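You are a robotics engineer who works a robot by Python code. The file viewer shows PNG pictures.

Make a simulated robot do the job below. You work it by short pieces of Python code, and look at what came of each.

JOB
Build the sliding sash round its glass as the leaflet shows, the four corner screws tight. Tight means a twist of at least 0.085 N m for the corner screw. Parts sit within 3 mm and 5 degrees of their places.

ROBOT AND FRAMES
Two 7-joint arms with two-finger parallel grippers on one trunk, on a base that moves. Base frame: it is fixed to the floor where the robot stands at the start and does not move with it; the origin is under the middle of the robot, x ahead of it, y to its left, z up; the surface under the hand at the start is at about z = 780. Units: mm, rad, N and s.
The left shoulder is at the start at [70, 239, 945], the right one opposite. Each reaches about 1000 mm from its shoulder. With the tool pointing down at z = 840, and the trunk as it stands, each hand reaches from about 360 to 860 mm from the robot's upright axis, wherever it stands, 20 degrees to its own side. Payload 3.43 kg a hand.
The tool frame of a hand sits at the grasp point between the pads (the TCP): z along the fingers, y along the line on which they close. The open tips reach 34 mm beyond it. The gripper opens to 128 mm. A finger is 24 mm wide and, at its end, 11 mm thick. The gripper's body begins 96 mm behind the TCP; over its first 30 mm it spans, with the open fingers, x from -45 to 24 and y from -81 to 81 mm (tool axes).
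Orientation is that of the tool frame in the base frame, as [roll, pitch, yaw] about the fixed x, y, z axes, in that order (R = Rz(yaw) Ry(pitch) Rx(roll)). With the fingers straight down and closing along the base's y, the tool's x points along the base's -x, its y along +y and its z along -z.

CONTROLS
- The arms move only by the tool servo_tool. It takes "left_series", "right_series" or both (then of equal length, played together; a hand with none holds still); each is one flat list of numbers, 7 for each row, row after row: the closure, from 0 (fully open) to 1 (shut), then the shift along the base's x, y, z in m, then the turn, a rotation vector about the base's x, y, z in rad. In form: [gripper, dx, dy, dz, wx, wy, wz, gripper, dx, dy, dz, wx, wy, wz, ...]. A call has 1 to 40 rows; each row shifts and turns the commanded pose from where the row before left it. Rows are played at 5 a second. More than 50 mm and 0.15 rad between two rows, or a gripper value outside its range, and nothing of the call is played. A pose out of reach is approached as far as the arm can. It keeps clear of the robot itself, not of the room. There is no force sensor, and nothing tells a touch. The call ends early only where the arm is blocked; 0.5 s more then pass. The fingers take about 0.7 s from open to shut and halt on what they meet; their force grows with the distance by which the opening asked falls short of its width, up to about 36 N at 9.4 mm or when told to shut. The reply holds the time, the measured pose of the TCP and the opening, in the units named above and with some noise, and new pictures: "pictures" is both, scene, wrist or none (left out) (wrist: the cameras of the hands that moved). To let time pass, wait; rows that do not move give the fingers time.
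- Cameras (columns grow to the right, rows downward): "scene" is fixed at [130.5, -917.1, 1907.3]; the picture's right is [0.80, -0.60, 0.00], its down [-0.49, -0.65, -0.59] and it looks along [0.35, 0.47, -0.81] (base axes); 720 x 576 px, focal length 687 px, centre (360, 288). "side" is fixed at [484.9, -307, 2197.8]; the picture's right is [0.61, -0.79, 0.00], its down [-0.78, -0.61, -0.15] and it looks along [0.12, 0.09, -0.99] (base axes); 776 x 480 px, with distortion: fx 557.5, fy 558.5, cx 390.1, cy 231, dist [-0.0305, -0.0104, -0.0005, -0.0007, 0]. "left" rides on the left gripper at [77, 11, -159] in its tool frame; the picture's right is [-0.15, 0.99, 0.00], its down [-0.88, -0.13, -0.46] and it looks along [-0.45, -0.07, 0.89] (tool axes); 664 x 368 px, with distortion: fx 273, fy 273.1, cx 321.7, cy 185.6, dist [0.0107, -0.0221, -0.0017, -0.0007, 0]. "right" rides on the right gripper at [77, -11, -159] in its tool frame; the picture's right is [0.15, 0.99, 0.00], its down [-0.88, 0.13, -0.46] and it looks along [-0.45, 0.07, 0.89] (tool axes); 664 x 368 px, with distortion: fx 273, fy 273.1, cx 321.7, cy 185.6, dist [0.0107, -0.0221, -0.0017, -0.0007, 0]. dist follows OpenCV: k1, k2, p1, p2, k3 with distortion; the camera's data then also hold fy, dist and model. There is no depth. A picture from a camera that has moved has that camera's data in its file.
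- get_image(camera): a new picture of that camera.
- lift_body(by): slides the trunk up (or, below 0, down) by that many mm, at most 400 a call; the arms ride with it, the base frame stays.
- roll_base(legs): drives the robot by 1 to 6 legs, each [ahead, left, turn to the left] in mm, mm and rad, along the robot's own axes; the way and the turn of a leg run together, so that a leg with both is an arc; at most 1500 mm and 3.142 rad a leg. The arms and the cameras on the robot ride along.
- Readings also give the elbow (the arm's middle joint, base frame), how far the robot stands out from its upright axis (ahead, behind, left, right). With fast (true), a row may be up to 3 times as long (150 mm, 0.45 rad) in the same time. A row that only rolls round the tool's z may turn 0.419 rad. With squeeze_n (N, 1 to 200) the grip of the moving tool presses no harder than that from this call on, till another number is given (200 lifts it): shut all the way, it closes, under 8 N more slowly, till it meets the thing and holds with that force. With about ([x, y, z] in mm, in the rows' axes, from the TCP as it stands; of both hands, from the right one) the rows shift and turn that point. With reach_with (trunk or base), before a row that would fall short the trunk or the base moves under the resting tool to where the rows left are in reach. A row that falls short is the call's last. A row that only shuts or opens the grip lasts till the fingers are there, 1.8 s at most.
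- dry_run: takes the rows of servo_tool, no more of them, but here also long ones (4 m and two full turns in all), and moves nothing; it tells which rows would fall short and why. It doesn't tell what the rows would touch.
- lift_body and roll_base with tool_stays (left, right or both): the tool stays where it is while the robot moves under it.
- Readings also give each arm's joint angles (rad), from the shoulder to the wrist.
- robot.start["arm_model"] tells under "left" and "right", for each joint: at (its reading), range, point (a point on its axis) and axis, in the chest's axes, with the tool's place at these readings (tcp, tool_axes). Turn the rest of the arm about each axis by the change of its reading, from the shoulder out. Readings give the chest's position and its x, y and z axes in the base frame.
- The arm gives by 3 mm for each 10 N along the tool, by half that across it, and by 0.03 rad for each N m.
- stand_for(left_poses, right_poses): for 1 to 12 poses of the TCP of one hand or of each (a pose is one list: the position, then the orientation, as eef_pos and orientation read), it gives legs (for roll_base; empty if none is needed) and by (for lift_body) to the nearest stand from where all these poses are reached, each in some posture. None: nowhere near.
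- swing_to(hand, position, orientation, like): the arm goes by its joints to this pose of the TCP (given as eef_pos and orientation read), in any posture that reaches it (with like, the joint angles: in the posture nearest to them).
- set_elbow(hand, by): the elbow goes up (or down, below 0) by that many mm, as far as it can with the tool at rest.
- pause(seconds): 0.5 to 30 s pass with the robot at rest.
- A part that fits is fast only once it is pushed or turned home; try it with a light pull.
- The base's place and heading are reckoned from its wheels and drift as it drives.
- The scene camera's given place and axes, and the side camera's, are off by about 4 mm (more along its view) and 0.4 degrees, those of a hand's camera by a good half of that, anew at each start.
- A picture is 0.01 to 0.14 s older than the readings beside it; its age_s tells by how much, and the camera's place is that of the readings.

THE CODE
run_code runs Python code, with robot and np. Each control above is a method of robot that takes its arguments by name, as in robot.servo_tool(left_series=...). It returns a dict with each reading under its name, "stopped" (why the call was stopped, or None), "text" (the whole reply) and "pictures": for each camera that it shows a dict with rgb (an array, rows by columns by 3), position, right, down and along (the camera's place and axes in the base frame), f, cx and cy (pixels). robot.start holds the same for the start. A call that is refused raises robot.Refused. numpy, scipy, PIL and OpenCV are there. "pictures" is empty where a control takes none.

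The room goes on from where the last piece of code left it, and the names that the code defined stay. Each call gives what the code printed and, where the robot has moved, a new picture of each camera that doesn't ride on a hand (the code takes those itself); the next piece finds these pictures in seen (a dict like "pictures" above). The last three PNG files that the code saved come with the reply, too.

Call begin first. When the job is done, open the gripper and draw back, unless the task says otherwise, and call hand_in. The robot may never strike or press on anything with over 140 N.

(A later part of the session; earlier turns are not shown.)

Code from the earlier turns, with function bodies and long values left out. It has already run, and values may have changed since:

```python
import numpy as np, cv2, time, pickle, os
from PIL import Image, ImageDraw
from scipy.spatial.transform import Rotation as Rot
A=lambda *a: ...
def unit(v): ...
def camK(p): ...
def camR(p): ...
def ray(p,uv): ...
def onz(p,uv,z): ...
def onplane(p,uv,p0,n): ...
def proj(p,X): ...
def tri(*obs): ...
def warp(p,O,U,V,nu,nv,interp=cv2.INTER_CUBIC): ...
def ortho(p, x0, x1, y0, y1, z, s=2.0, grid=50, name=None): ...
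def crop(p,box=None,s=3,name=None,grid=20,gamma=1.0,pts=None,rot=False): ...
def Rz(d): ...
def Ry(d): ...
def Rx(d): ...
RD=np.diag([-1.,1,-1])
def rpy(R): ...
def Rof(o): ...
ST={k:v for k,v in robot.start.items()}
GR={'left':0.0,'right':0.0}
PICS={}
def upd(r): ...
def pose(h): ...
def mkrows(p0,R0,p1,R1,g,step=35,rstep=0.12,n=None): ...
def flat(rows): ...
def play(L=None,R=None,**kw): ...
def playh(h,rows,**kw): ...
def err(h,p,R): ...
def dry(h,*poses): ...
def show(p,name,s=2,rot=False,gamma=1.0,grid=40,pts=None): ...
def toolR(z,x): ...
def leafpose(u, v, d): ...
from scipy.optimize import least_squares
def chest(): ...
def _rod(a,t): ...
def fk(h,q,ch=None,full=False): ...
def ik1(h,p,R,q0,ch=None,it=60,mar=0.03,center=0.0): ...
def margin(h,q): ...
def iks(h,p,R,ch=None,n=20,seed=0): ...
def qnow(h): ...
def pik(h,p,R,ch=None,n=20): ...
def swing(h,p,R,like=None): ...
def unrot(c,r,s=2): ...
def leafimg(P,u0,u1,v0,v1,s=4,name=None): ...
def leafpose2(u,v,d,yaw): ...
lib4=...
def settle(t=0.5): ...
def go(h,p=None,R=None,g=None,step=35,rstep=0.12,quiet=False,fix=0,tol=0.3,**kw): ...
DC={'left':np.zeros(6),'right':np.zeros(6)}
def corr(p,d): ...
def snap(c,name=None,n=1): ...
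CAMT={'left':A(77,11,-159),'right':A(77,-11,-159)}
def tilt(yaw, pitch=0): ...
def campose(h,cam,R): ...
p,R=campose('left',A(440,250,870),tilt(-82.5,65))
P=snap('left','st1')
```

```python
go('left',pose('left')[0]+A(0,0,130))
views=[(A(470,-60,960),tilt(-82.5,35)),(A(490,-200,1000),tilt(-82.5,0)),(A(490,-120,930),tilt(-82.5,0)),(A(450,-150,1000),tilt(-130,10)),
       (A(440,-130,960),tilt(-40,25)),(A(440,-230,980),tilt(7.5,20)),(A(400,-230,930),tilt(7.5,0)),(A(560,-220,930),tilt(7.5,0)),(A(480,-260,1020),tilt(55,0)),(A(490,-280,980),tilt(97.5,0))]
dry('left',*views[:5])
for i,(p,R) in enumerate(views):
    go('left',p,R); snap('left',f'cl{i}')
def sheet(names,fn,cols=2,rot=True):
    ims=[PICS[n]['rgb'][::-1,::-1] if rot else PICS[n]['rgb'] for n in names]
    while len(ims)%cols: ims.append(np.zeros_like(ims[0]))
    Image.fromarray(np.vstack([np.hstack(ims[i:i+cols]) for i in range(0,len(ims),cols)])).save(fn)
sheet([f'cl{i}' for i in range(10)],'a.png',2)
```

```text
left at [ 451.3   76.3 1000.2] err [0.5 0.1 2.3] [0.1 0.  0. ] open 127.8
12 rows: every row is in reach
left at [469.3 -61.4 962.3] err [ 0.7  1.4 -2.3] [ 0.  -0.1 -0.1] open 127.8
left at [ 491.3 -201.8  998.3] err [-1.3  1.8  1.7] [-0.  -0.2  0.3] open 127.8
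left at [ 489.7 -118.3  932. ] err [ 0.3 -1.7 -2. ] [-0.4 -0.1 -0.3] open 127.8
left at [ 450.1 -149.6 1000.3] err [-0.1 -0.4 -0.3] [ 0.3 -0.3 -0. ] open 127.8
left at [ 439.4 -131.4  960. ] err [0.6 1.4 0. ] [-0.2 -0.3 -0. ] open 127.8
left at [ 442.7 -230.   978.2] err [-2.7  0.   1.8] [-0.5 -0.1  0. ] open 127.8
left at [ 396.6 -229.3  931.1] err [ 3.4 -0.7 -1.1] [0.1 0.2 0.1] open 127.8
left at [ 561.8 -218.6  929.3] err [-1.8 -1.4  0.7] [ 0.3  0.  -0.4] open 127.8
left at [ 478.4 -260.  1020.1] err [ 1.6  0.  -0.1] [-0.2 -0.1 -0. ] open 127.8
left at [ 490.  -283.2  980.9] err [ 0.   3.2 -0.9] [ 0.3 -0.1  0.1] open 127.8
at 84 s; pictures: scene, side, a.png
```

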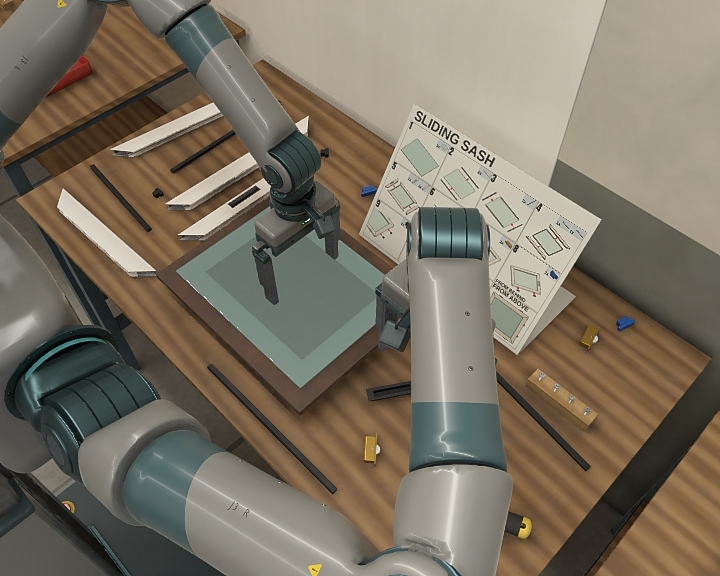

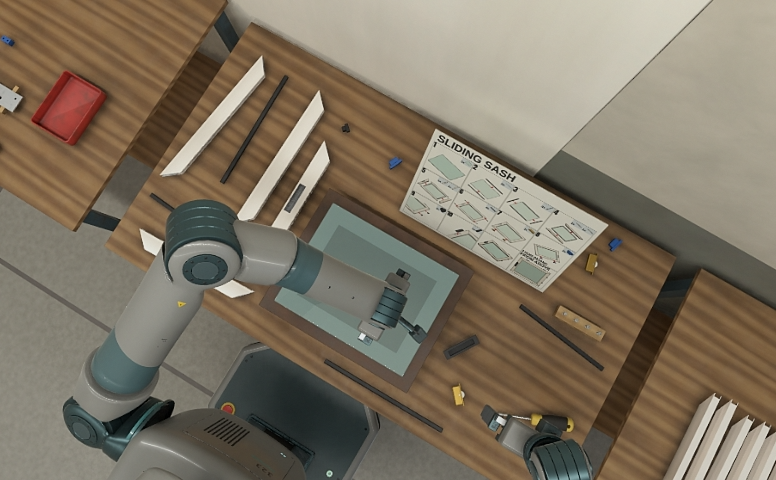

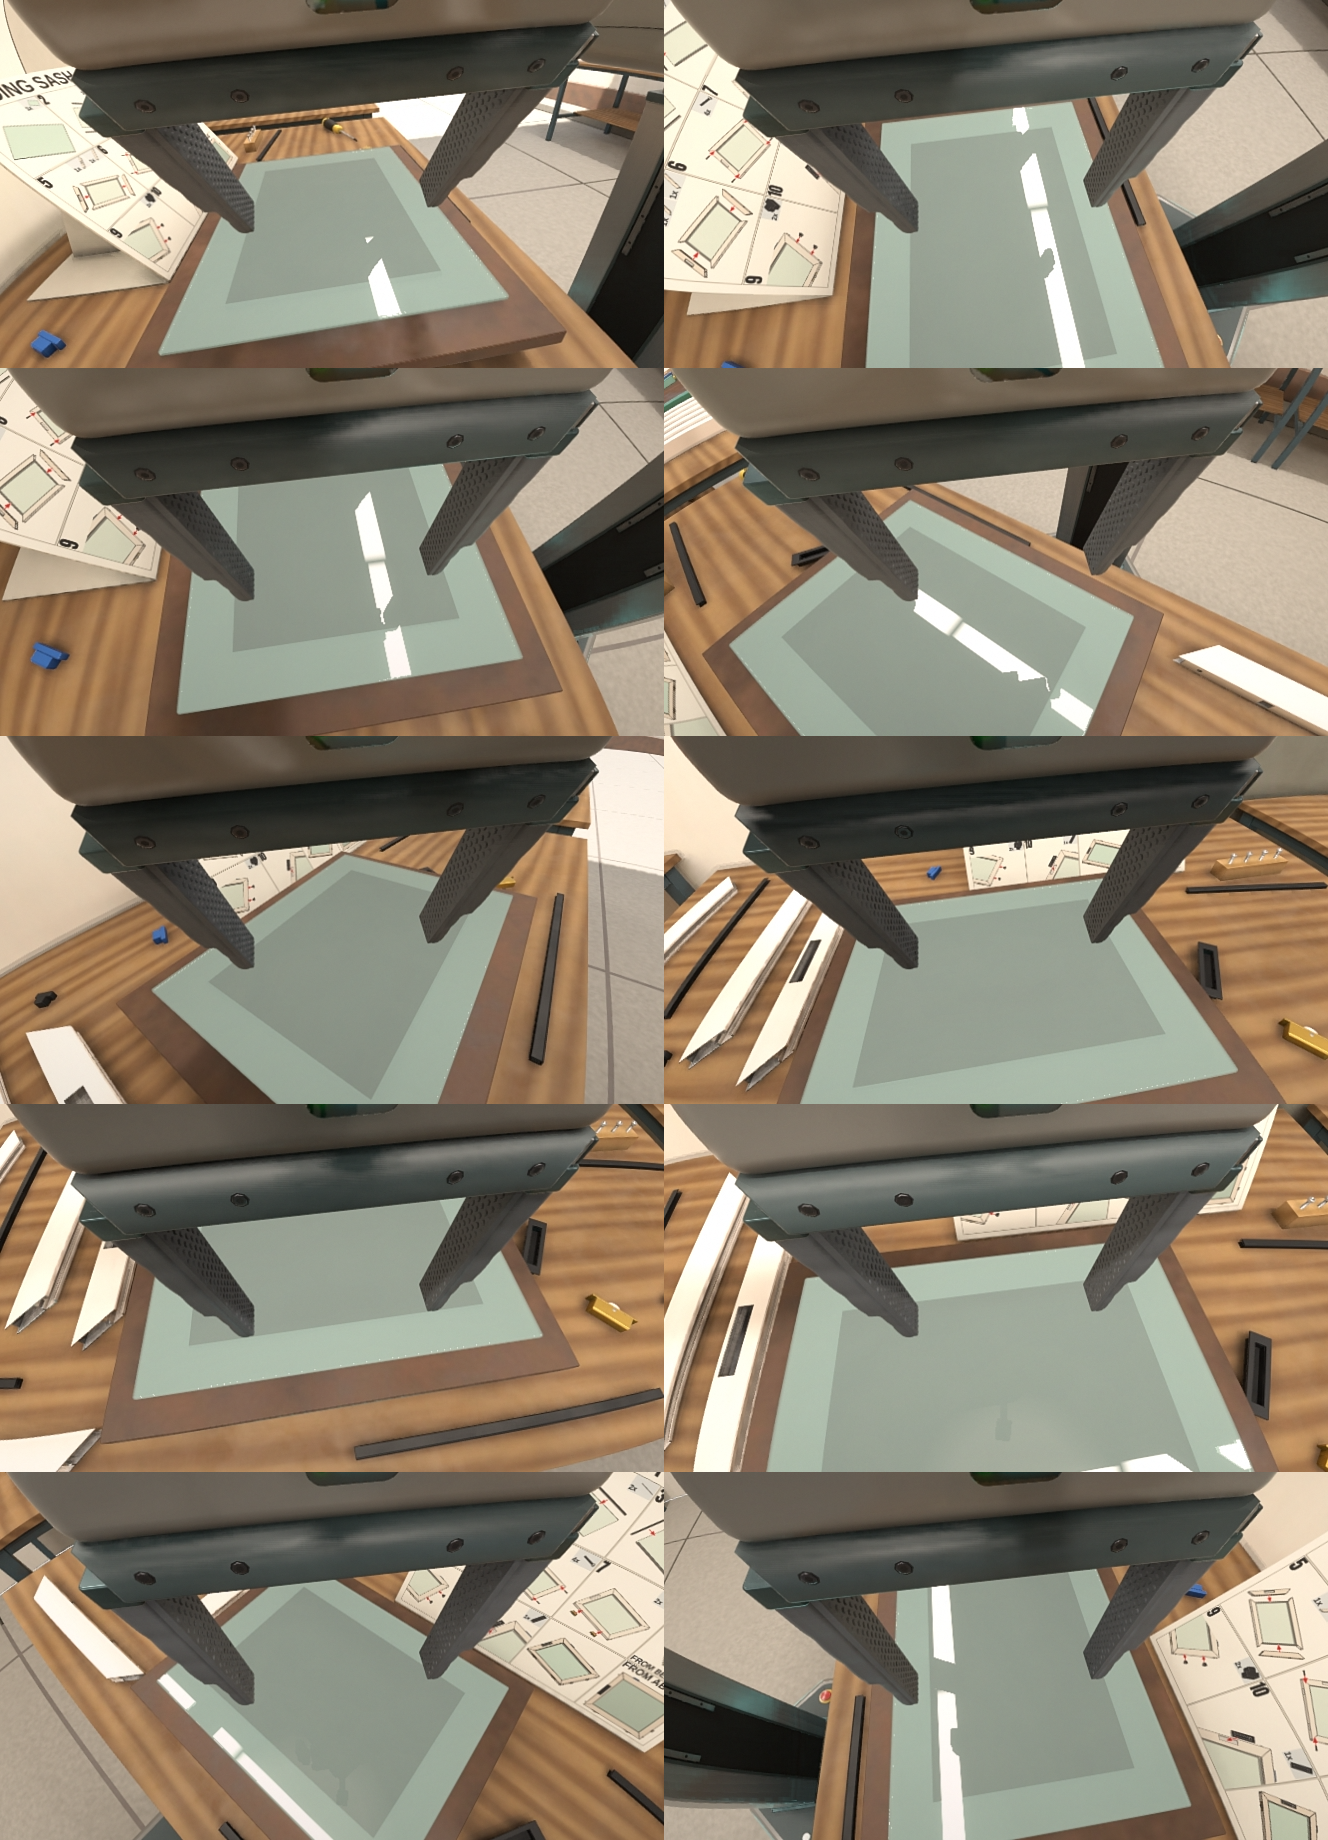

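```python
lib5 = r'''
from scipy.ndimage import map_coordinates, gaussian_filter1d
def _mask(poly):
    m=np.zeros((368,664),np.uint8); cv2.fillPoly(m,[np.array([(663-c/2,367-r/2) for c,r in poly],np.int32)],1); return cv2.dilate(m,np.ones((7,7),np.uint8))>0
MASK={'left':_mask([(0,0),(1240,0),(1200,70),(1165,130),(1100,185),(950,360),(875,420),(850,420),(832,360),(920,195),(400,255),(515,395),(515,470),(470,470),(400,425),(210,280),(150,240),(135,150)])}
def edges(P,X0,X1,w=4,n=20,mask=True,thr=6,chan=None,sign=0,t0=0.04,t1=0.96):
    X0=np.array(X0,float); X1=np.array(X1,float)
    t=np.linspace(t0,t1,n); X=X0+t[:,None]*(X1-X0)
    uv=proj(P,X); uv2=proj(P,X+unit(X1-X0)*0.5); d=uv2-uv; L=np.linalg.norm(d,axis=1)
    H,Wd=P['rgb'].shape[:2]; out=[]
    if '_f' not in P: P['_f']=P['rgb'].astype(np.float32)
    im=P['_f']
    m=MASK.get(P.get('cam')) if mask is True else (None if mask is False else mask)
    s=np.arange(-w-2,w+2.01,0.25)
    for k in range(n):
        if L[k]<1e-6 or not(3<uv[k,0]<Wd-4 and 3<uv[k,1]<H-4): continue
        if m is not None and m[int(uv[k,1]),int(uv[k,0])]: continue
        dd=d[k]/L[k]; nn=np.array([-dd[1],dd[0]])
        pts=(uv[k]+s[:,None,None]*nn+np.arange(-2,3)[None,:,None]*dd).astype(np.float32)
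        pr=cv2.remap(im,pts[...,0],pts[...,1],cv2.INTER_LINEAR,borderMode=cv2.BORDER_REPLICATE).mean(1)
        if chan is not None: pr=(pr@np.array(chan,float))[:,None]
        g=gaussian_filter1d(pr,2.5,axis=0,order=1)*4
        g=np.linalg.norm(g,axis=1) if sign==0 else sign*g.mean(1)
        gg=g.copy(); gg[np.abs(s)>w]=-1e9; i=int(np.argmax(gg))
        if g[i]<thr or g[i]<g[i-1] or g[i]<g[i+1]: continue
        o=0.5*(g[i-1]-g[i+1])/(g[i-1]-2*g[i]+g[i+1]-1e-9)
        out.append((t[k],*(uv[k]+nn*(s[i]+o*0.25)),*nn))
    return np.array(out).reshape(-1,5)
def eres(P,X0,X1,E):
    X=np.array(X0)+E[:,:1]*(np.array(X1)-np.array(X0))
    return ((proj(P,X)-E[:,1:3])*E[:,3:5]).sum(1)
def rectpts(cx,cy,th,a,b,z):
    R=Rz(th); return [A(cx,cy,z)+R@A(sa*a,sb*b,0) for sa,sb in ((1,1),(1,-1),(-1,-1),(-1,1))]
def overlay(P,segs,name=None,s=2,box=None,rot=True,col=(255,0,0),gamma=1.0):
    if box is None: box=(0,0,P['rgb'].shape[1],P['rgb'].shape[0])
    box=[int(round(b)) for b in box]
    I=crop(P,box,s,grid=0,gamma=gamma); D=ImageDraw.Draw(I)
    for X0,X1 in segs:
        uv=proj(P,np.array(X0)+np.linspace(0,1,24)[:,None]*(np.array(X1)-np.array(X0)))
        for a,b in zip(uv[:-1],uv[1:]):
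            if a[0]>-5e3 and b[0]>-5e3: D.line([tuple((a+.5-box[:2])*s),tuple((b+.5-box[:2])*s)],fill=col)
    if rot: I=I.rotate(180)
    if name: I.save(name)
    return I
def loop(pts): return [(pts[i],pts[(i+1)%len(pts)]) for i in range(len(pts))]
'''
open('lib5.py','w').write(lib5); exec(lib5)
def sh(i,c,r): # sheet coordinates -> pixel
    return PICS[f'cl{i}'],(663-(c-664*(i%2)),367-(r-368*(i//2)))
for n,obs in dict(gNL=[sh(0,508,296),sh(2,522,657),sh(6,134,1398),sh(3,1136,615)],gFL=[sh(0,160,353),sh(2,178,712),sh(7,805,1278),sh(4,152,990)],gNR=[sh(6,543,1336),sh(5,1237,1072),sh(3,908,501)],
   bNL=[sh(0,566,332),sh(2,562,690),sh(6,101,1443),sh(3,1163,611)],bNR=[sh(6,578,1365),sh(3,911,486),sh(4,536,898)],bFR=[sh(3,703,655),sh(8,533,1691)],
   pNL=[sh(0,440,270),sh(2,459,617),sh(6,189,1344),sh(4,372,1098)],pFL=[sh(0,226,302),sh(2,233,651),sh(7,845,1311)],pFR=[sh(3,782,637),sh(9,1134,1767),sh(7,1087,1282)]).items(): print(n,*tri(*obs))
```

```text
gNL [342.171 -59.577 854.063] [[-1.6, 1.1], [-3.2, -0.9], [-0.6, 0.3], [1.9, -2.3]]
gFL [614.913 -23.172 852.477] [[1.4, -0.1], [-0.3, -2.4], [-1.3, -1.6], [-0.3, 1.7]]
gNR [ 389.897 -412.833  848.888] [[-1.8, 0.5], [-0.8, 1.4], [-1.5, -0.9]]
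bNL [309.159 -35.416 842.171] [[-1.0, 2.2], [-2.8, 0.2], [-1.9, -0.0], [-0.2, -3.1]]
bNR [ 364.242 -440.88   843.847] [[-3.5, 0.5], [-1.9, -2.8], [-1.0, 2.0]]
bFR [ 693.603 -401.414  837.444] [[-3.0, 0.5], [-2.0, 1.2]]
pNL [386.68  -93.057 850.283] [[-0.5, 0.4], [-1.3, -1.2], [-1.8, 0.1], [1.6, 0.9]]
pFL [581.944 -68.604 849.44 ] [[0.6, -0.1], [0.1, 0.3], [0.1, -0.6]]
pFR [ 616.183 -326.44   848.313] [[-7.0, -9.0], [3.5, 13.7], [-24.1, 3.2]]
at 84 s; pictures: none, as the robot has not moved
```

```python
def standsegs(v,P):
    # v: glass cx,cy,th,a,b,zt,zb ; board cx,cy,th,a,b,z ; pad a,b
    segs=[]; c=np.array(P['position'])
    for kind,(cx,cy,th,a,b,zt,zb) in (('g',v[0:7]),('b',[*v[7:13],None]),('p',[v[7],v[8],v[9],v[13],v[14],v[6],None])):
        T=rectpts(cx,cy,th,a,b,zt)
        for i in range(4):
            X0,X1=T[i],T[(i+1)%4]; m=(X0+X1)/2; nout=unit(m-A(cx,cy,zt)); outside=(c-m)@nout>0
            if outside:
                if kind=='g': segs.append((kind,i,X0-A(0,0,zt-zb),X1-A(0,0,zt-zb)))
            else: segs.append((kind,i,X0,X1))
    return segs
v0=A(502,-218,7.7,138,178,853,849, 501,-218,7.7,166,205,842, 98,139)
names=[f'cl{i}' for i in range(10)]+['g1','s1','s2']
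PICS['g1']['cam']='left'
def fitstand(names,v0,d0,free_v=True,ws=(6,3,2),per=False):
    x=np.r_[v0,d0]
    for w in ws:
        obs=[]
        for n in names:
            P=corr(PICS[n],x[15:21])
            for k,i,X0,X1 in standsegs(x[:15],P):
                E=edges(P,X0,X1,w=w,n=30,thr=4)
                if len(E): obs.append((n,k,i,E))
        def res(x,lab=False):
            out=[];C={}
            for n,k,i,E in obs:
                if n not in C:
                    P=corr(PICS[n],x[15:21]); C[n]=(P,{(k_,i_):(a,b) for k_,i_,a,b in standsegs(x[:15],P)})
                P,S=C[n]
                out.append(eres(P,*S[(k,i)],E) if (k,i) in S else np.zeros(len(E)))
            if lab: return out
            return np.concatenate(out+[x[15:18]/3,x[18:21]/0.006]+([] if free_v else [(x[:15]-v0)*100]))
        s=least_squares(res,x,loss='soft_l1',f_scale=0.3,x_scale=np.r_[np.ones(18),np.ones(3)*0.003]); x=s.x
        r=res(x); print(w,len(r),'rms',np.sqrt(np.mean(r**2)).round(2),'med',np.median(np.abs(r)).round(2))
    if per:
        for n in names: print(n,[(k+str(i),round(float(np.median(r)),1)) for (n_,k,i,E),r in zip(obs,res(x,True)) if n_==n])
    return x
x=fitstand(names,v0,np.zeros(6),per=True); print(x[:7],x[7:15],x[15:18],np.degrees(x[18:]))
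P=corr(PICS['cl2'],x[15:]); overlay(P,[s[2:] for s in standsegs(x[:15],P)],'a.png')
```

```text
6 2012 rms 1.32 med 0.4
3 2008 rms 0.73 med 0.37
2 2003 rms 0.65 med 0.36
cl0 [('g0', -0.5), ('g1', -0.1), ('g2', -0.1), ('g3', -1.4), ('b0', 0.7), ('b1', -0.4), ('b2', 0.4), ('p0', -0.6), ('p1', -0.0), ('p2', -0.1)]
cl1 [('g0', 0.9), ('g2', -0.3), ('b0', 0.8), ('b2', 0.0), ('p0', 0.7), ('p1', 0.4), ('p2', -0.1), ('p3', 0.4)]
cl2 [('g0', 0.6), ('g2', -0.7), ('g3', 0.5), ('b0', 0.2), ('b2', -0.7), ('b3', 0.0), ('p0', 0.4), ('p2', -0.2)]
cl3 [('g0', -0.1), ('g1', 0.7), ('g2', 0.4), ('g3', 0.0), ('b0', 0.1), ('b1', 0.5), ('b2', 0.4), ('b3', -0.0), ('p0', 0.1), ('p1', 0.3), ('p2', 0.5), ('p3', 0.1)]
cl4 [('g0', -0.3), ('g1', 0.2), ('g2', 0.2), ('g3', 0.2), ('b0', -0.3), ('b1', 0.1), ('b2', -0.1), ('b3', 0.1), ('p0', -0.5), ('p1', -0.2)]
cl5 [('g0', -0.2), ('g1', 0.2), ('g2', -0.9), ('g3', -1.1), ('b0', -0.3), ('b1', -0.1), ('b3', 0.2), ('p0', -0.4), ('p1', 0.2), ('p3', -1.4)]
cl6 [('g1', -1.5), ('g2', 0.1), ('g3', 1.7), ('b1', -1.4), ('b3', 1.1), ('p1', -1.5), ('p3', 1.5)]
cl7 [('g0', 0.4), ('g1', 0.3), ('g3', 0.2), ('b0', 0.2), ('b1', -0.0), ('b3', 0.3), ('p0', 0.5), ('p1', 0.1), ('p3', 0.0)]
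cl8 [('g0', -0.1), ('g1', -0.7), ('g2', -1.4), ('g3', 0.1), ('b0', -0.2), ('b1', -1.1), ('b2', -0.5), ('b3', 0.1), ('p0', -0.2), ('p1', -0.5), ('p2', -0.0), ('p3', 0.1)]
cl9 [('g0', 0.3), ('g1', -0.2), ('g2', 0.0), ('b0', 0.3), ('b2', 0.1), ('p0', 0.3), ('p2', 0.0)]
g1 [('g0', -0.9), ('g1', 0.5), ('g3', -1.0), ('b0', -1.0), ('b1', 0.6), ('b3', -0.9), ('p0', -1.0), ('p1', 0.7), ('p2', 1.3), ('p3', -1.0)]
s1 [('g0', 0.0), ('g3', 0.3), ('b0', -0.2), ('p0', -0.3)]
s2 [('g0', 0.3), ('g2', 1.4), ('g3', -2.1), ('b0', 0.3), ('p0', -0.2)]
[ 501.439 -217.146    7.642  139.155  179.039  849.309  846.731] [ 501.452 -217.175    7.536  168.709  208.615  838.227   99.126  139.089] [-1.104 -4.134 -0.301] [-0.376 -0.041 -0.051]
at 84 s; pictures: a.png
```

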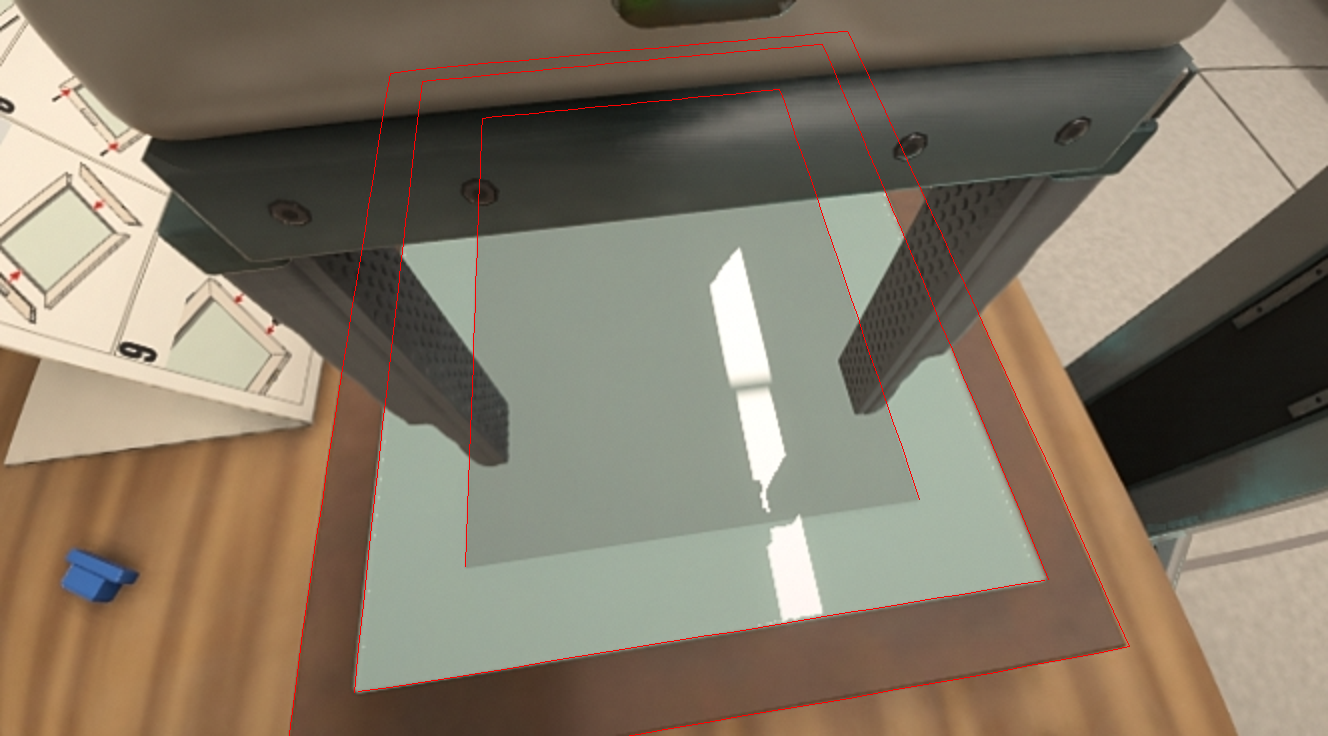

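```python
DC['left']=x[15:21].copy(); STAND=x[:15].copy()
for n in PICS:
    PICS[n].setdefault('cam','left'); PICS[n]=corr(PICS[n],DC['left'])
def U(n,c,r,s=2): return PICS[n],unrot(c,r,s)
print('railA tip',*tri(U('s1',85,645),U('s2',213,394)))
print('railB tip',*tri(U('s1',617,600),U('s2',657,362)))
print('stile tip',*tri(U('s1',838,646),U('st1',868,572),U('g1',247,724)))
print('stile tip low',*tri(U('st1',876,621),U('g1',263,723)))
print('gask end',*tri(U('s1',429,466),U('s2',497,272)))
go('left',A(450,0,1000),tilt(7.5))
p,R=campose('left',A(345,250,880),tilt(7.5,55)); print(p)
dry('left',(p+A(0,0,60),R),(p,R))
go('left',p+A(0,0,60),R); go('left',p,R)
P=snap('left','ge1',3); show(P,'a.png',rot=True)
```

```text
railA tip [399.974 397.024 794.615] [[-0.1, -0.0], [0.1, 0.0]]
railB tip [418.759 161.882 789.091] [[-0.8, -0.1], [0.6, 0.1]]
stile tip [399.607  65.788 796.311] [[-1.6, 0.6], [-0.8, -1.6], [1.0, -0.2]]
stile tip low [399.266  64.039 780.488] [[-0.2, 0.1], [-0.1, 0.1]]
gask end [482.314 259.787 788.483] [[-0.5, -0.1], [0.4, 0.1]]
left at [452.   -0.1 999.7] err [-2.   0.1  0.3] [0.3 0.2 0.1] open 127.8
[519.354 261.859 851.876]
4 rows: every row is in reach
left at [518.  267.6 910.8] err [ 1.4 -5.7  1.1] [ 0.1 -0.3  0. ] open 127.8
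left at [521.  256.9 850.3] err [-1.6  5.   1.6] [-0.1  0.5 -0.1] open 127.8
at 93 s; pictures: scene, side, a.png
```

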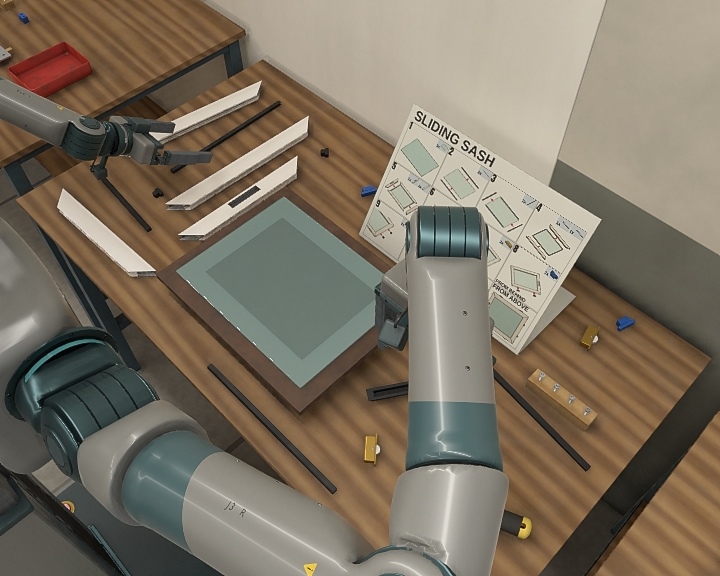

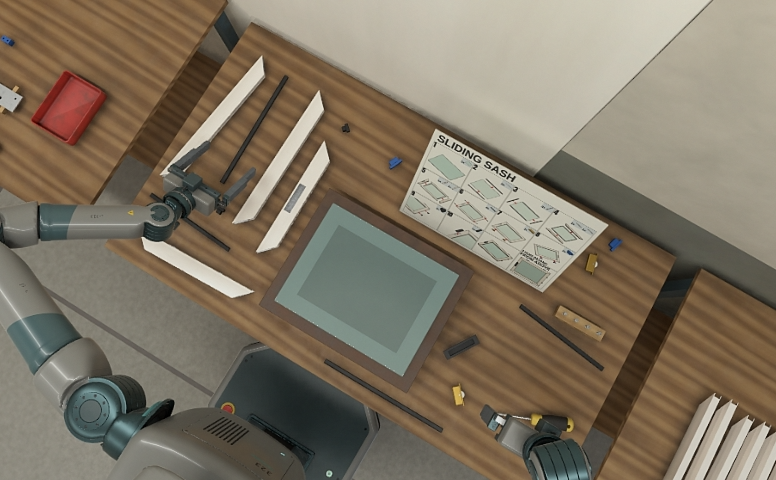

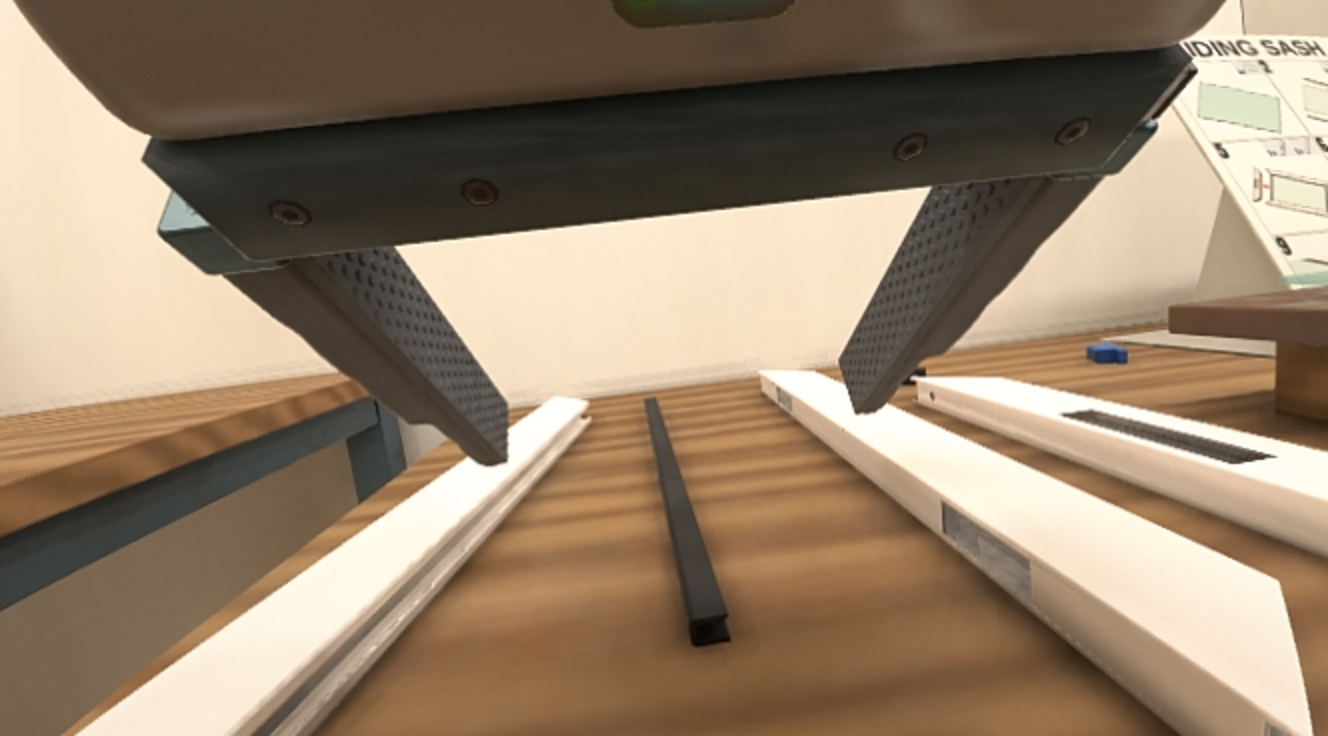

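```python
P=PICS['ge1']
crop(P,(285,30,335,75),16,'a.png',rot=True,gamma=0.5)
for i in range(5):
    settle(1.0); print(ST['left_eef_pos'],ST['left_orientation'],ST['left_joint angles'],ST['chest position'])
for c,r in [(692,645),(731,641)]: print(onz(P,unrot(c,r),778))
```

```text
[520.9, 256.9, 850.3] [3.139, 0.968, -3.009] [1.517, 1.353, -2.171, 2.178, -0.058, -0.798, 1.737] [6.4, -251.5, 1188.6]
[520.9, 256.9, 850.3] [3.139, 0.968, -3.009] [1.517, 1.353, -2.171, 2.178, -0.058, -0.798, 1.737] [6.4, -251.5, 1188.6]
[521.0, 256.9, 850.3] [3.139, 0.968, -3.009] [1.517, 1.353, -2.171, 2.178, -0.058, -0.798, 1.737] [6.4, -251.5, 1188.6]
[520.9, 256.9, 850.3] [3.139, 0.968, -3.009] [1.517, 1.353, -2.171, 2.178, -0.058, -0.798, 1.737] [6.4, -251.5, 1188.6]
[520.9, 256.9, 850.3] [3.139, 0.968, -3.009] [1.517, 1.353, -2.171, 2.178, -0.058, -0.798, 1.737] [6.4, -251.5, 1188.6]
[487.94  261.486 778.   ]
[488.324 250.446 778.   ]
at 98 s; pictures: scene, side, a.png
```

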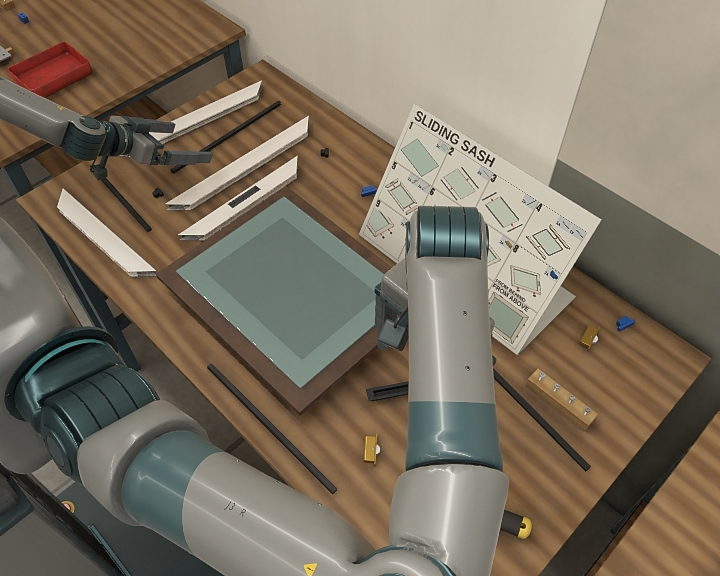

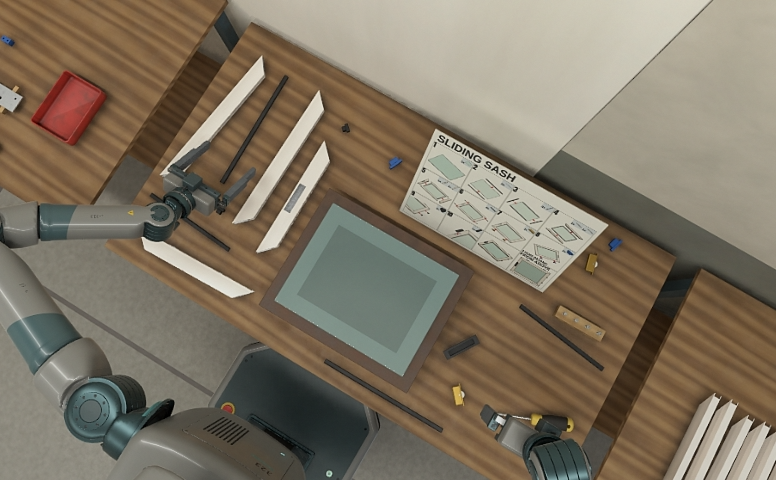

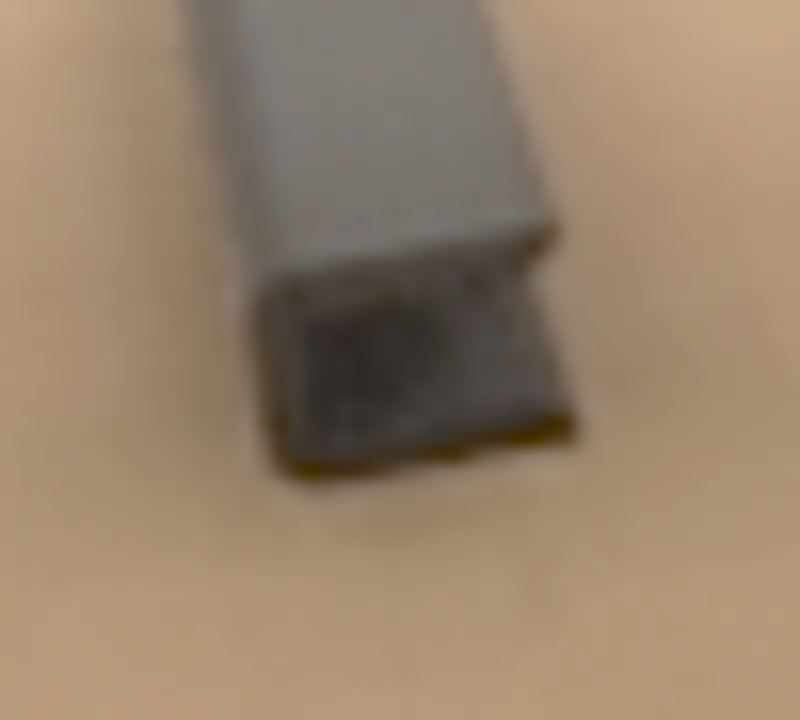

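```python
go('left',A(500,200,950),tilt(7.5,30))
go('left',A(480,50,950),tilt(7.5,0),fix=3)
def nudge(h,d=(0,0,0),w=(0,0,0),n=1,g=None,wait=0.5,**kw):
    g=GR[h] if g is None else g
    r=playh(h,[[g,*(np.array(d,float)/1000/n),*(np.radians(w)/n)]]*n,**kw)
    if wait: settle(wait)
    return r
p0,R0=pose('left'); acc=np.zeros(3)
for d in [(0,0,-1)]*4+[(0,0,-.3)]*3+[(0,0,.3)]*3+[(0,0,1)]*2+[(1,0,0)]*3+[(-.3,0,0)]*3+[(0,1,0)]*2+[(0,-.3,0)]*3:
    r=nudge('left',d); acc+=d
    e,w=err('left',p0+acc,R0); print(d,(p0+acc-r['left_eef_pos']).round(1),e.round(1),w.round(2),ST['chest position'])
```

```text
left at [500.9 201.1 951.8] err [-0.9 -1.1 -1.8] [ 0.1 -0.4 -0. ] open 127.8
left at [480.7  51.  950.3] err [-0.7 -1.  -0.3] [0.  0.1 0.1] open 127.8
(0, 0, -1) [ 0.   0.  -0.8] [-0.4  1.3  0.2] [0. 0. 0.] [7.1, -251.3, 1195.9]
(0, 0, -1) [ 0.7 -0.2 -0.1] [ 0.2 -0.4  0.4] [0. 0. 0.] [7.1, -251.3, 1195.9]
(0, 0, -1) [ 1.8  0.5 -0.8] [ 0.3 -0.6  1. ] [0. 0. 0.] [7.1, -251.3, 1195.9]
(0, 0, -1) [ 0.3 -0.6  0.1] [ 0.3  0.9 -0.1] [-0.   -0.    0.06] [7.1, -251.3, 1195.9]
(0, 0, -0.3) [ 0.4  1.  -0.3] [ 0.1  0.9 -0.6] [-0.   -0.    0.06] [7.1, -251.3, 1195.9]
(0, 0, -0.3) [ 0.1  0.9 -0.9] [ 0.1  0.8 -0.9] [0. 0. 0.] [7.1, -251.3, 1195.9]
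(0, 0, -0.3) [ 0.1  0.8 -1.1] [-0.2  0.6 -0.5] [0. 0. 0.] [7.1, -251.3, 1195.9]
(0, 0, 0.3) [0.9 1.4 0.3] [0.8 1.3 0.2] [-0.   -0.    0.06] [7.1, -251.3, 1195.9]
(0, 0, 0.3) [0.9 1.3 0.5] [0.8 1.3 0.5] [0. 0. 0.] [7.1, -251.3, 1195.9]
(0, 0, 0.3) [0.9 1.3 0.8] [0.9 1.3 0.8] [-0.   -0.    0.06] [7.1, -251.3, 1195.9]
(0, 0, 1) [0.8 1.5 1.2] [0.8 1.6 1.2] [-0.   -0.    0.06] [7.1, -251.3, 1195.9]
(0, 0, 1) [0.  1.5 0.2] [-0.4  1.2  0.5] [0. 0. 0.] [7.1, -251.3, 1195.9]
(1, 0, 0) [-0.2  1.3  0.3] [-0.2  1.4  0.4] [0. 0. 0.] [7.1, -251.3, 1195.9]
(1, 0, 0) [0.8 1.4 0.4] [0.4 1.2 0. ] [0. 0. 0.] [7.1, -251.3, 1195.9]
(1, 0, 0) [ 1.5  0.6 -0.3] [ 1.1  0.3 -0.1] [-0.   -0.    0.06] [7.1, -251.3, 1195.9]
(-0.3, 0, 0) [ 0.7  0.3 -0.2] [ 0.8  0.3 -0.2] [0. 0. 0.] [7.1, -251.3, 1195.9]
(-0.3, 0, 0) [ 0.5  0.3 -0.2] [ 0.5  0.3 -0.2] [0. 0. 0.] [7.1, -251.3, 1195.9]
(-0.3, 0, 0) [ 0.2  0.3 -0.2] [ 0.2  0.3 -0.2] [0. 0. 0.] [7.1, -251.3, 1195.9]
(0, 1, 0) [ 0.2  1.3 -0.2] [ 0.2  1.3 -0.2] [0. 0. 0.] [7.1, -251.3, 1195.9]
(0, 1, 0) [1.3 1.6 0.2] [1.3 1.6 0.2] [-0.   -0.    0.06] [7.1, -251.3, 1195.9]
(0, -0.3, 0) [1.3 1.2 0.2] [1.3 1.2 0.2] [0. 0. 0.] [7.1, -251.3, 1195.9]
(0, -0.3, 0) [1.3 1.  0.2] [1.3 1.  0.2] [0. 0. 0.] [7.1, -251.3, 1195.9]
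(0, -0.3, 0) [1.3 0.7 0.2] [1.3 0.7 0.2] [0. 0. 0.] [7.1, -251.3, 1195.9]
at 127 s; pictures: scene, side
```

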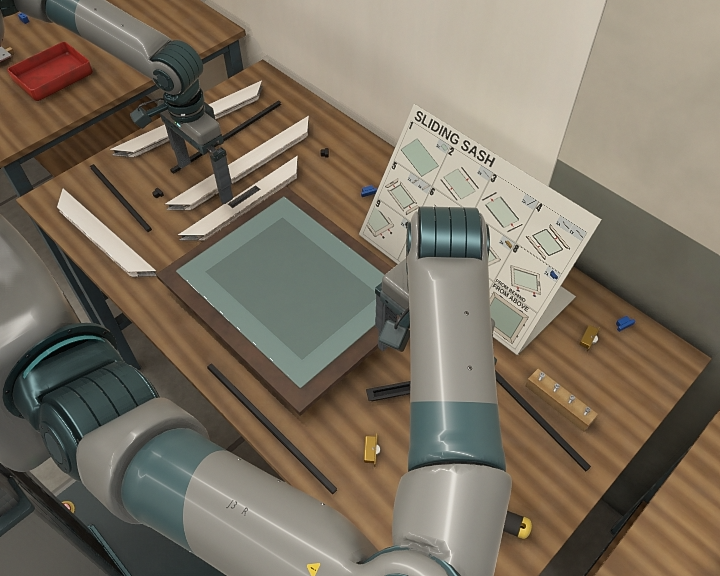

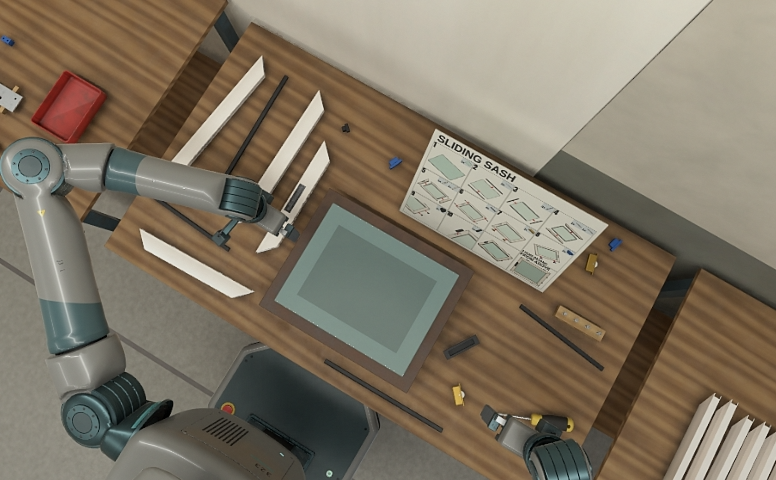

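```python
lib6 = r'''
def play(L=None,R=None,**kw):
    n=max(len(L or []),len(R or []))
    if L is not None: L=L+[[L[-1][0],0,0,0,0,0,0]]*(n-len(L))
    if R is not None: R=R+[[R[-1][0],0,0,0,0,0,0]]*(n-len(R))
    for i in range(0,n,40):
        a={}
        for h,rows in (('left',L),('right',R)):
            if rows is not None: a[h+'_series']=flat(rows[i:i+40])
        r=upd(robot.servo_tool(**a,**kw))
        msg=[l for l in r['text'].split('\n') if 'short' in l or 'reach' in l or 'block' in l]
        bad=bool(r.get('stopped') or msg)
        for h,rows in (('left',L),('right',R)):
            if rows is None: continue
            GR[h]=rows[min(n,i+40)-1][0]; p,Rm=CMD[h]
            for row in rows[i:i+40]: p=p+np.array(row[1:4])*1000; Rm=Rot.from_rotvec(row[4:7]).as_matrix()@Rm
            CMD[h]=(p,Rm)
        if bad:
            print(msg); settle()
            for h,rows in (('left',L),('right',R)):
                if rows is not None: CMD[h]=pose(h)
            raise RuntimeError('move fell short or was stopped')
    return r
def report(h,tag=''):
    e,w=err(h,*CMD[h]); print(tag,h,'at',pose(h)[0],'cmd-meas',e.round(1),w.round(1),'open',ST[h+'_opening'])
def go(h,p=None,R=None,g=None,step=35,rstep=0.12,quiet=False,wait=0.5,**kw):
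    p0,R0=CMD[h]
    p=p0 if p is None else np.array(p,float)
    if R is None: R=R0
    if g is None: g=GR[h]
    r=playh(h,mkrows(p0,R0,p,R,g,step,rstep),**kw)
    if wait: settle(wait)
    if not quiet: report(h)
    return r
def path(h,*poses,step=35,rstep=0.12,quiet=False,wait=0.5):
    p0,R0=CMD[h]; rows=[]
    for p,R in poses:
        if R is None: R=R0
        rows+=mkrows(p0,R0,p,R,GR[h],step,rstep); p0,R0=np.array(p,float),R
    r=playh(h,rows)
    if wait: settle(wait)
    if not quiet: report(h)
    return r
def dry(h,*poses,quiet=False):
    p0,R0=CMD[h]; rows=[]
    for p,R in poses:
        if R is None: R=R0
        rows+=mkrows(p0,R0,p,R,GR[h],120,0.4); p0,R0=np.array(p,float),R
    r=robot.dry_run(**{h+'_series':flat(rows)}); ok='every row' in r['text']
    if not(ok and quiet): print(len(rows),'rows:',r['text'])
    return ok
def swing(h,p,R,like=None):
    a=dict(hand=h,position=[float(x) for x in p],orientation=rpy(R))
    if like is not None: a['like']=[float(x) for x in like]
    r=upd(robot.swing_to(**a)); CMD[h]=(np.array(p,float),R); settle(); report(h,'swung'); print(qnow(h).round(2),ST[h+'_elbow']); return r
def grip(h,opening,**kw):
    g=float(np.clip(1-opening/128.,0,1)); r=playh(h,[[g,0,0,0,0,0,0]],**kw); settle(); print(h,'opening',ST[h+'_opening']); return r
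def nudge(h,d=(0,0,0),w=(0,0,0),n=1,g=None,wait=0.5,**kw):
    g=GR[h] if g is None else g
    r=playh(h,[[g,*(np.array(d,float)/1000/n),*(np.radians(w)/n)]]*n,**kw)
    if wait: settle(wait)
    return r
def lag(h): return CMD[h][0]-pose(h)[0]
'''
open('lib6.py','w').write(lib6); exec(lib6)
CMD={'left':(p0+acc-A(.5,.8,.1),R0),'right':pose('right')}
go('left',A(420,220,1000),tilt(7.5))
print(qnow('right'))
pik('right',A(470,-300,950),tilt(7.5)); 
views=[(A(470,-380,1000),tilt(7.5,0)),(A(400,-230,930),tilt(7.5,0)),(A(560,-220,930),tilt(7.5,0)),(A(440,-230,980),tilt(7.5,20)),(A(470,-300,960),tilt(55,25)),(A(510,-380,960),tilt(97.5,35)),(A(500,-300,930),tilt(97.5,0)),(A(480,-280,1000),tilt(145,10)),(A(480,-200,1020),tilt(-40,0)),(A(490,-160,980),tilt(-82.5,0))]
dry('right',*views[:7])
```

```text
left at [421.1 219.7 999.3] cmd-meas [-1.1  0.3  0.7] [0.1 0.1 0.1] open 127.8
[ 2.84   1.23  -2.482  2.15   2.028 -1.66   0.761]
   [ 1.71  0.57 -1.76  2.21 -1.55  1.41 -1.51] mar 0.3 elbow [ 500. -633. 1239.]
   [ 1.85  0.53 -1.94  2.21  1.64 -1.25  1.62] mar 0.3 elbow [ 495. -621. 1291.]
16 rows: every row is in reach
at 130 s; pictures: scene, side
```

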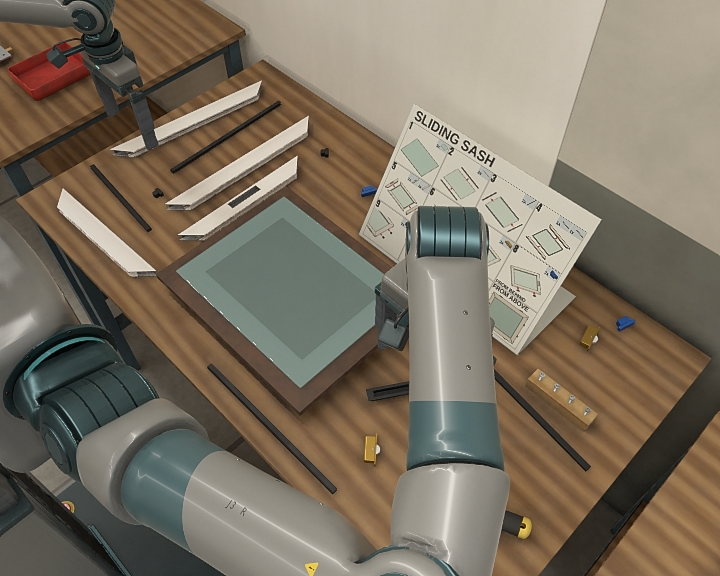

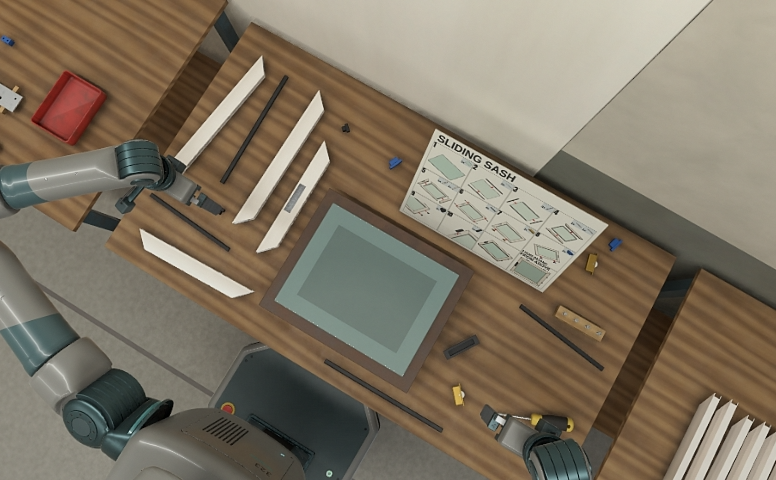

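```python
order=[8,9,0,1,2,3,4,5,6,7]
for i in order:
    p,R=views[i]
    if dry('right',(p,R),quiet=True):
        go('right',p,R); snap('right',f'cr{i}')
sheet([f'cr{i}' for i in range(10) if f'cr{i}' in PICS],'a.png',2)
show(PICS['cr1'],'b.png',rot=True)
```

```text
right at [ 482.6 -199.6 1019.3] cmd-meas [-2.6 -0.4  0.7] [ 0.4 -0.  -0.1] open 128.1
 right at [ 492.9 -157.3  977.9] cmd-meas [-2.9 -2.7  2.1] [ 0.3 -0.3 -0. ] open 128.1
 right at [ 472.6 -379.3  998.6] cmd-meas [-2.6 -0.7  1.4] [ 0.3  0.4 -0.1] open 128.1
 right at [ 403.5 -228.6  925.8] cmd-meas [-3.5 -1.4  4.2] [ 0.2 -0.2 -0.1] open 128.1
 right at [ 560.7 -219.1  926.1] cmd-meas [-0.7 -0.9  3.9] [ 0.1 -0.2 -0.1] open 128.1
 right at [ 442.3 -227.3  978.2] cmd-meas [-2.3 -2.7  1.8] [0.2 0.1 0.2] open 128.1
 right at [ 471.8 -300.4  957.8] cmd-meas [-1.8  0.4  2.2] [-0.1  0.2  0.1] open 128.1
 right at [ 510.7 -379.   957.2] cmd-meas [-0.7 -1.   2.8] [ 0.1 -0.   0.3] open 128.1
 right at [ 500.4 -298.9  928.4] cmd-meas [-0.4 -1.1  1.6] [-0.1  0.4  0. ] open 128.1
 right at [ 481.9 -279.4  999.4] cmd-meas [-1.9 -0.6  0.6] [-0.1 -0.2  0.1] open 128.1
at 156 s; pictures: scene, side, a.png, b.png
```

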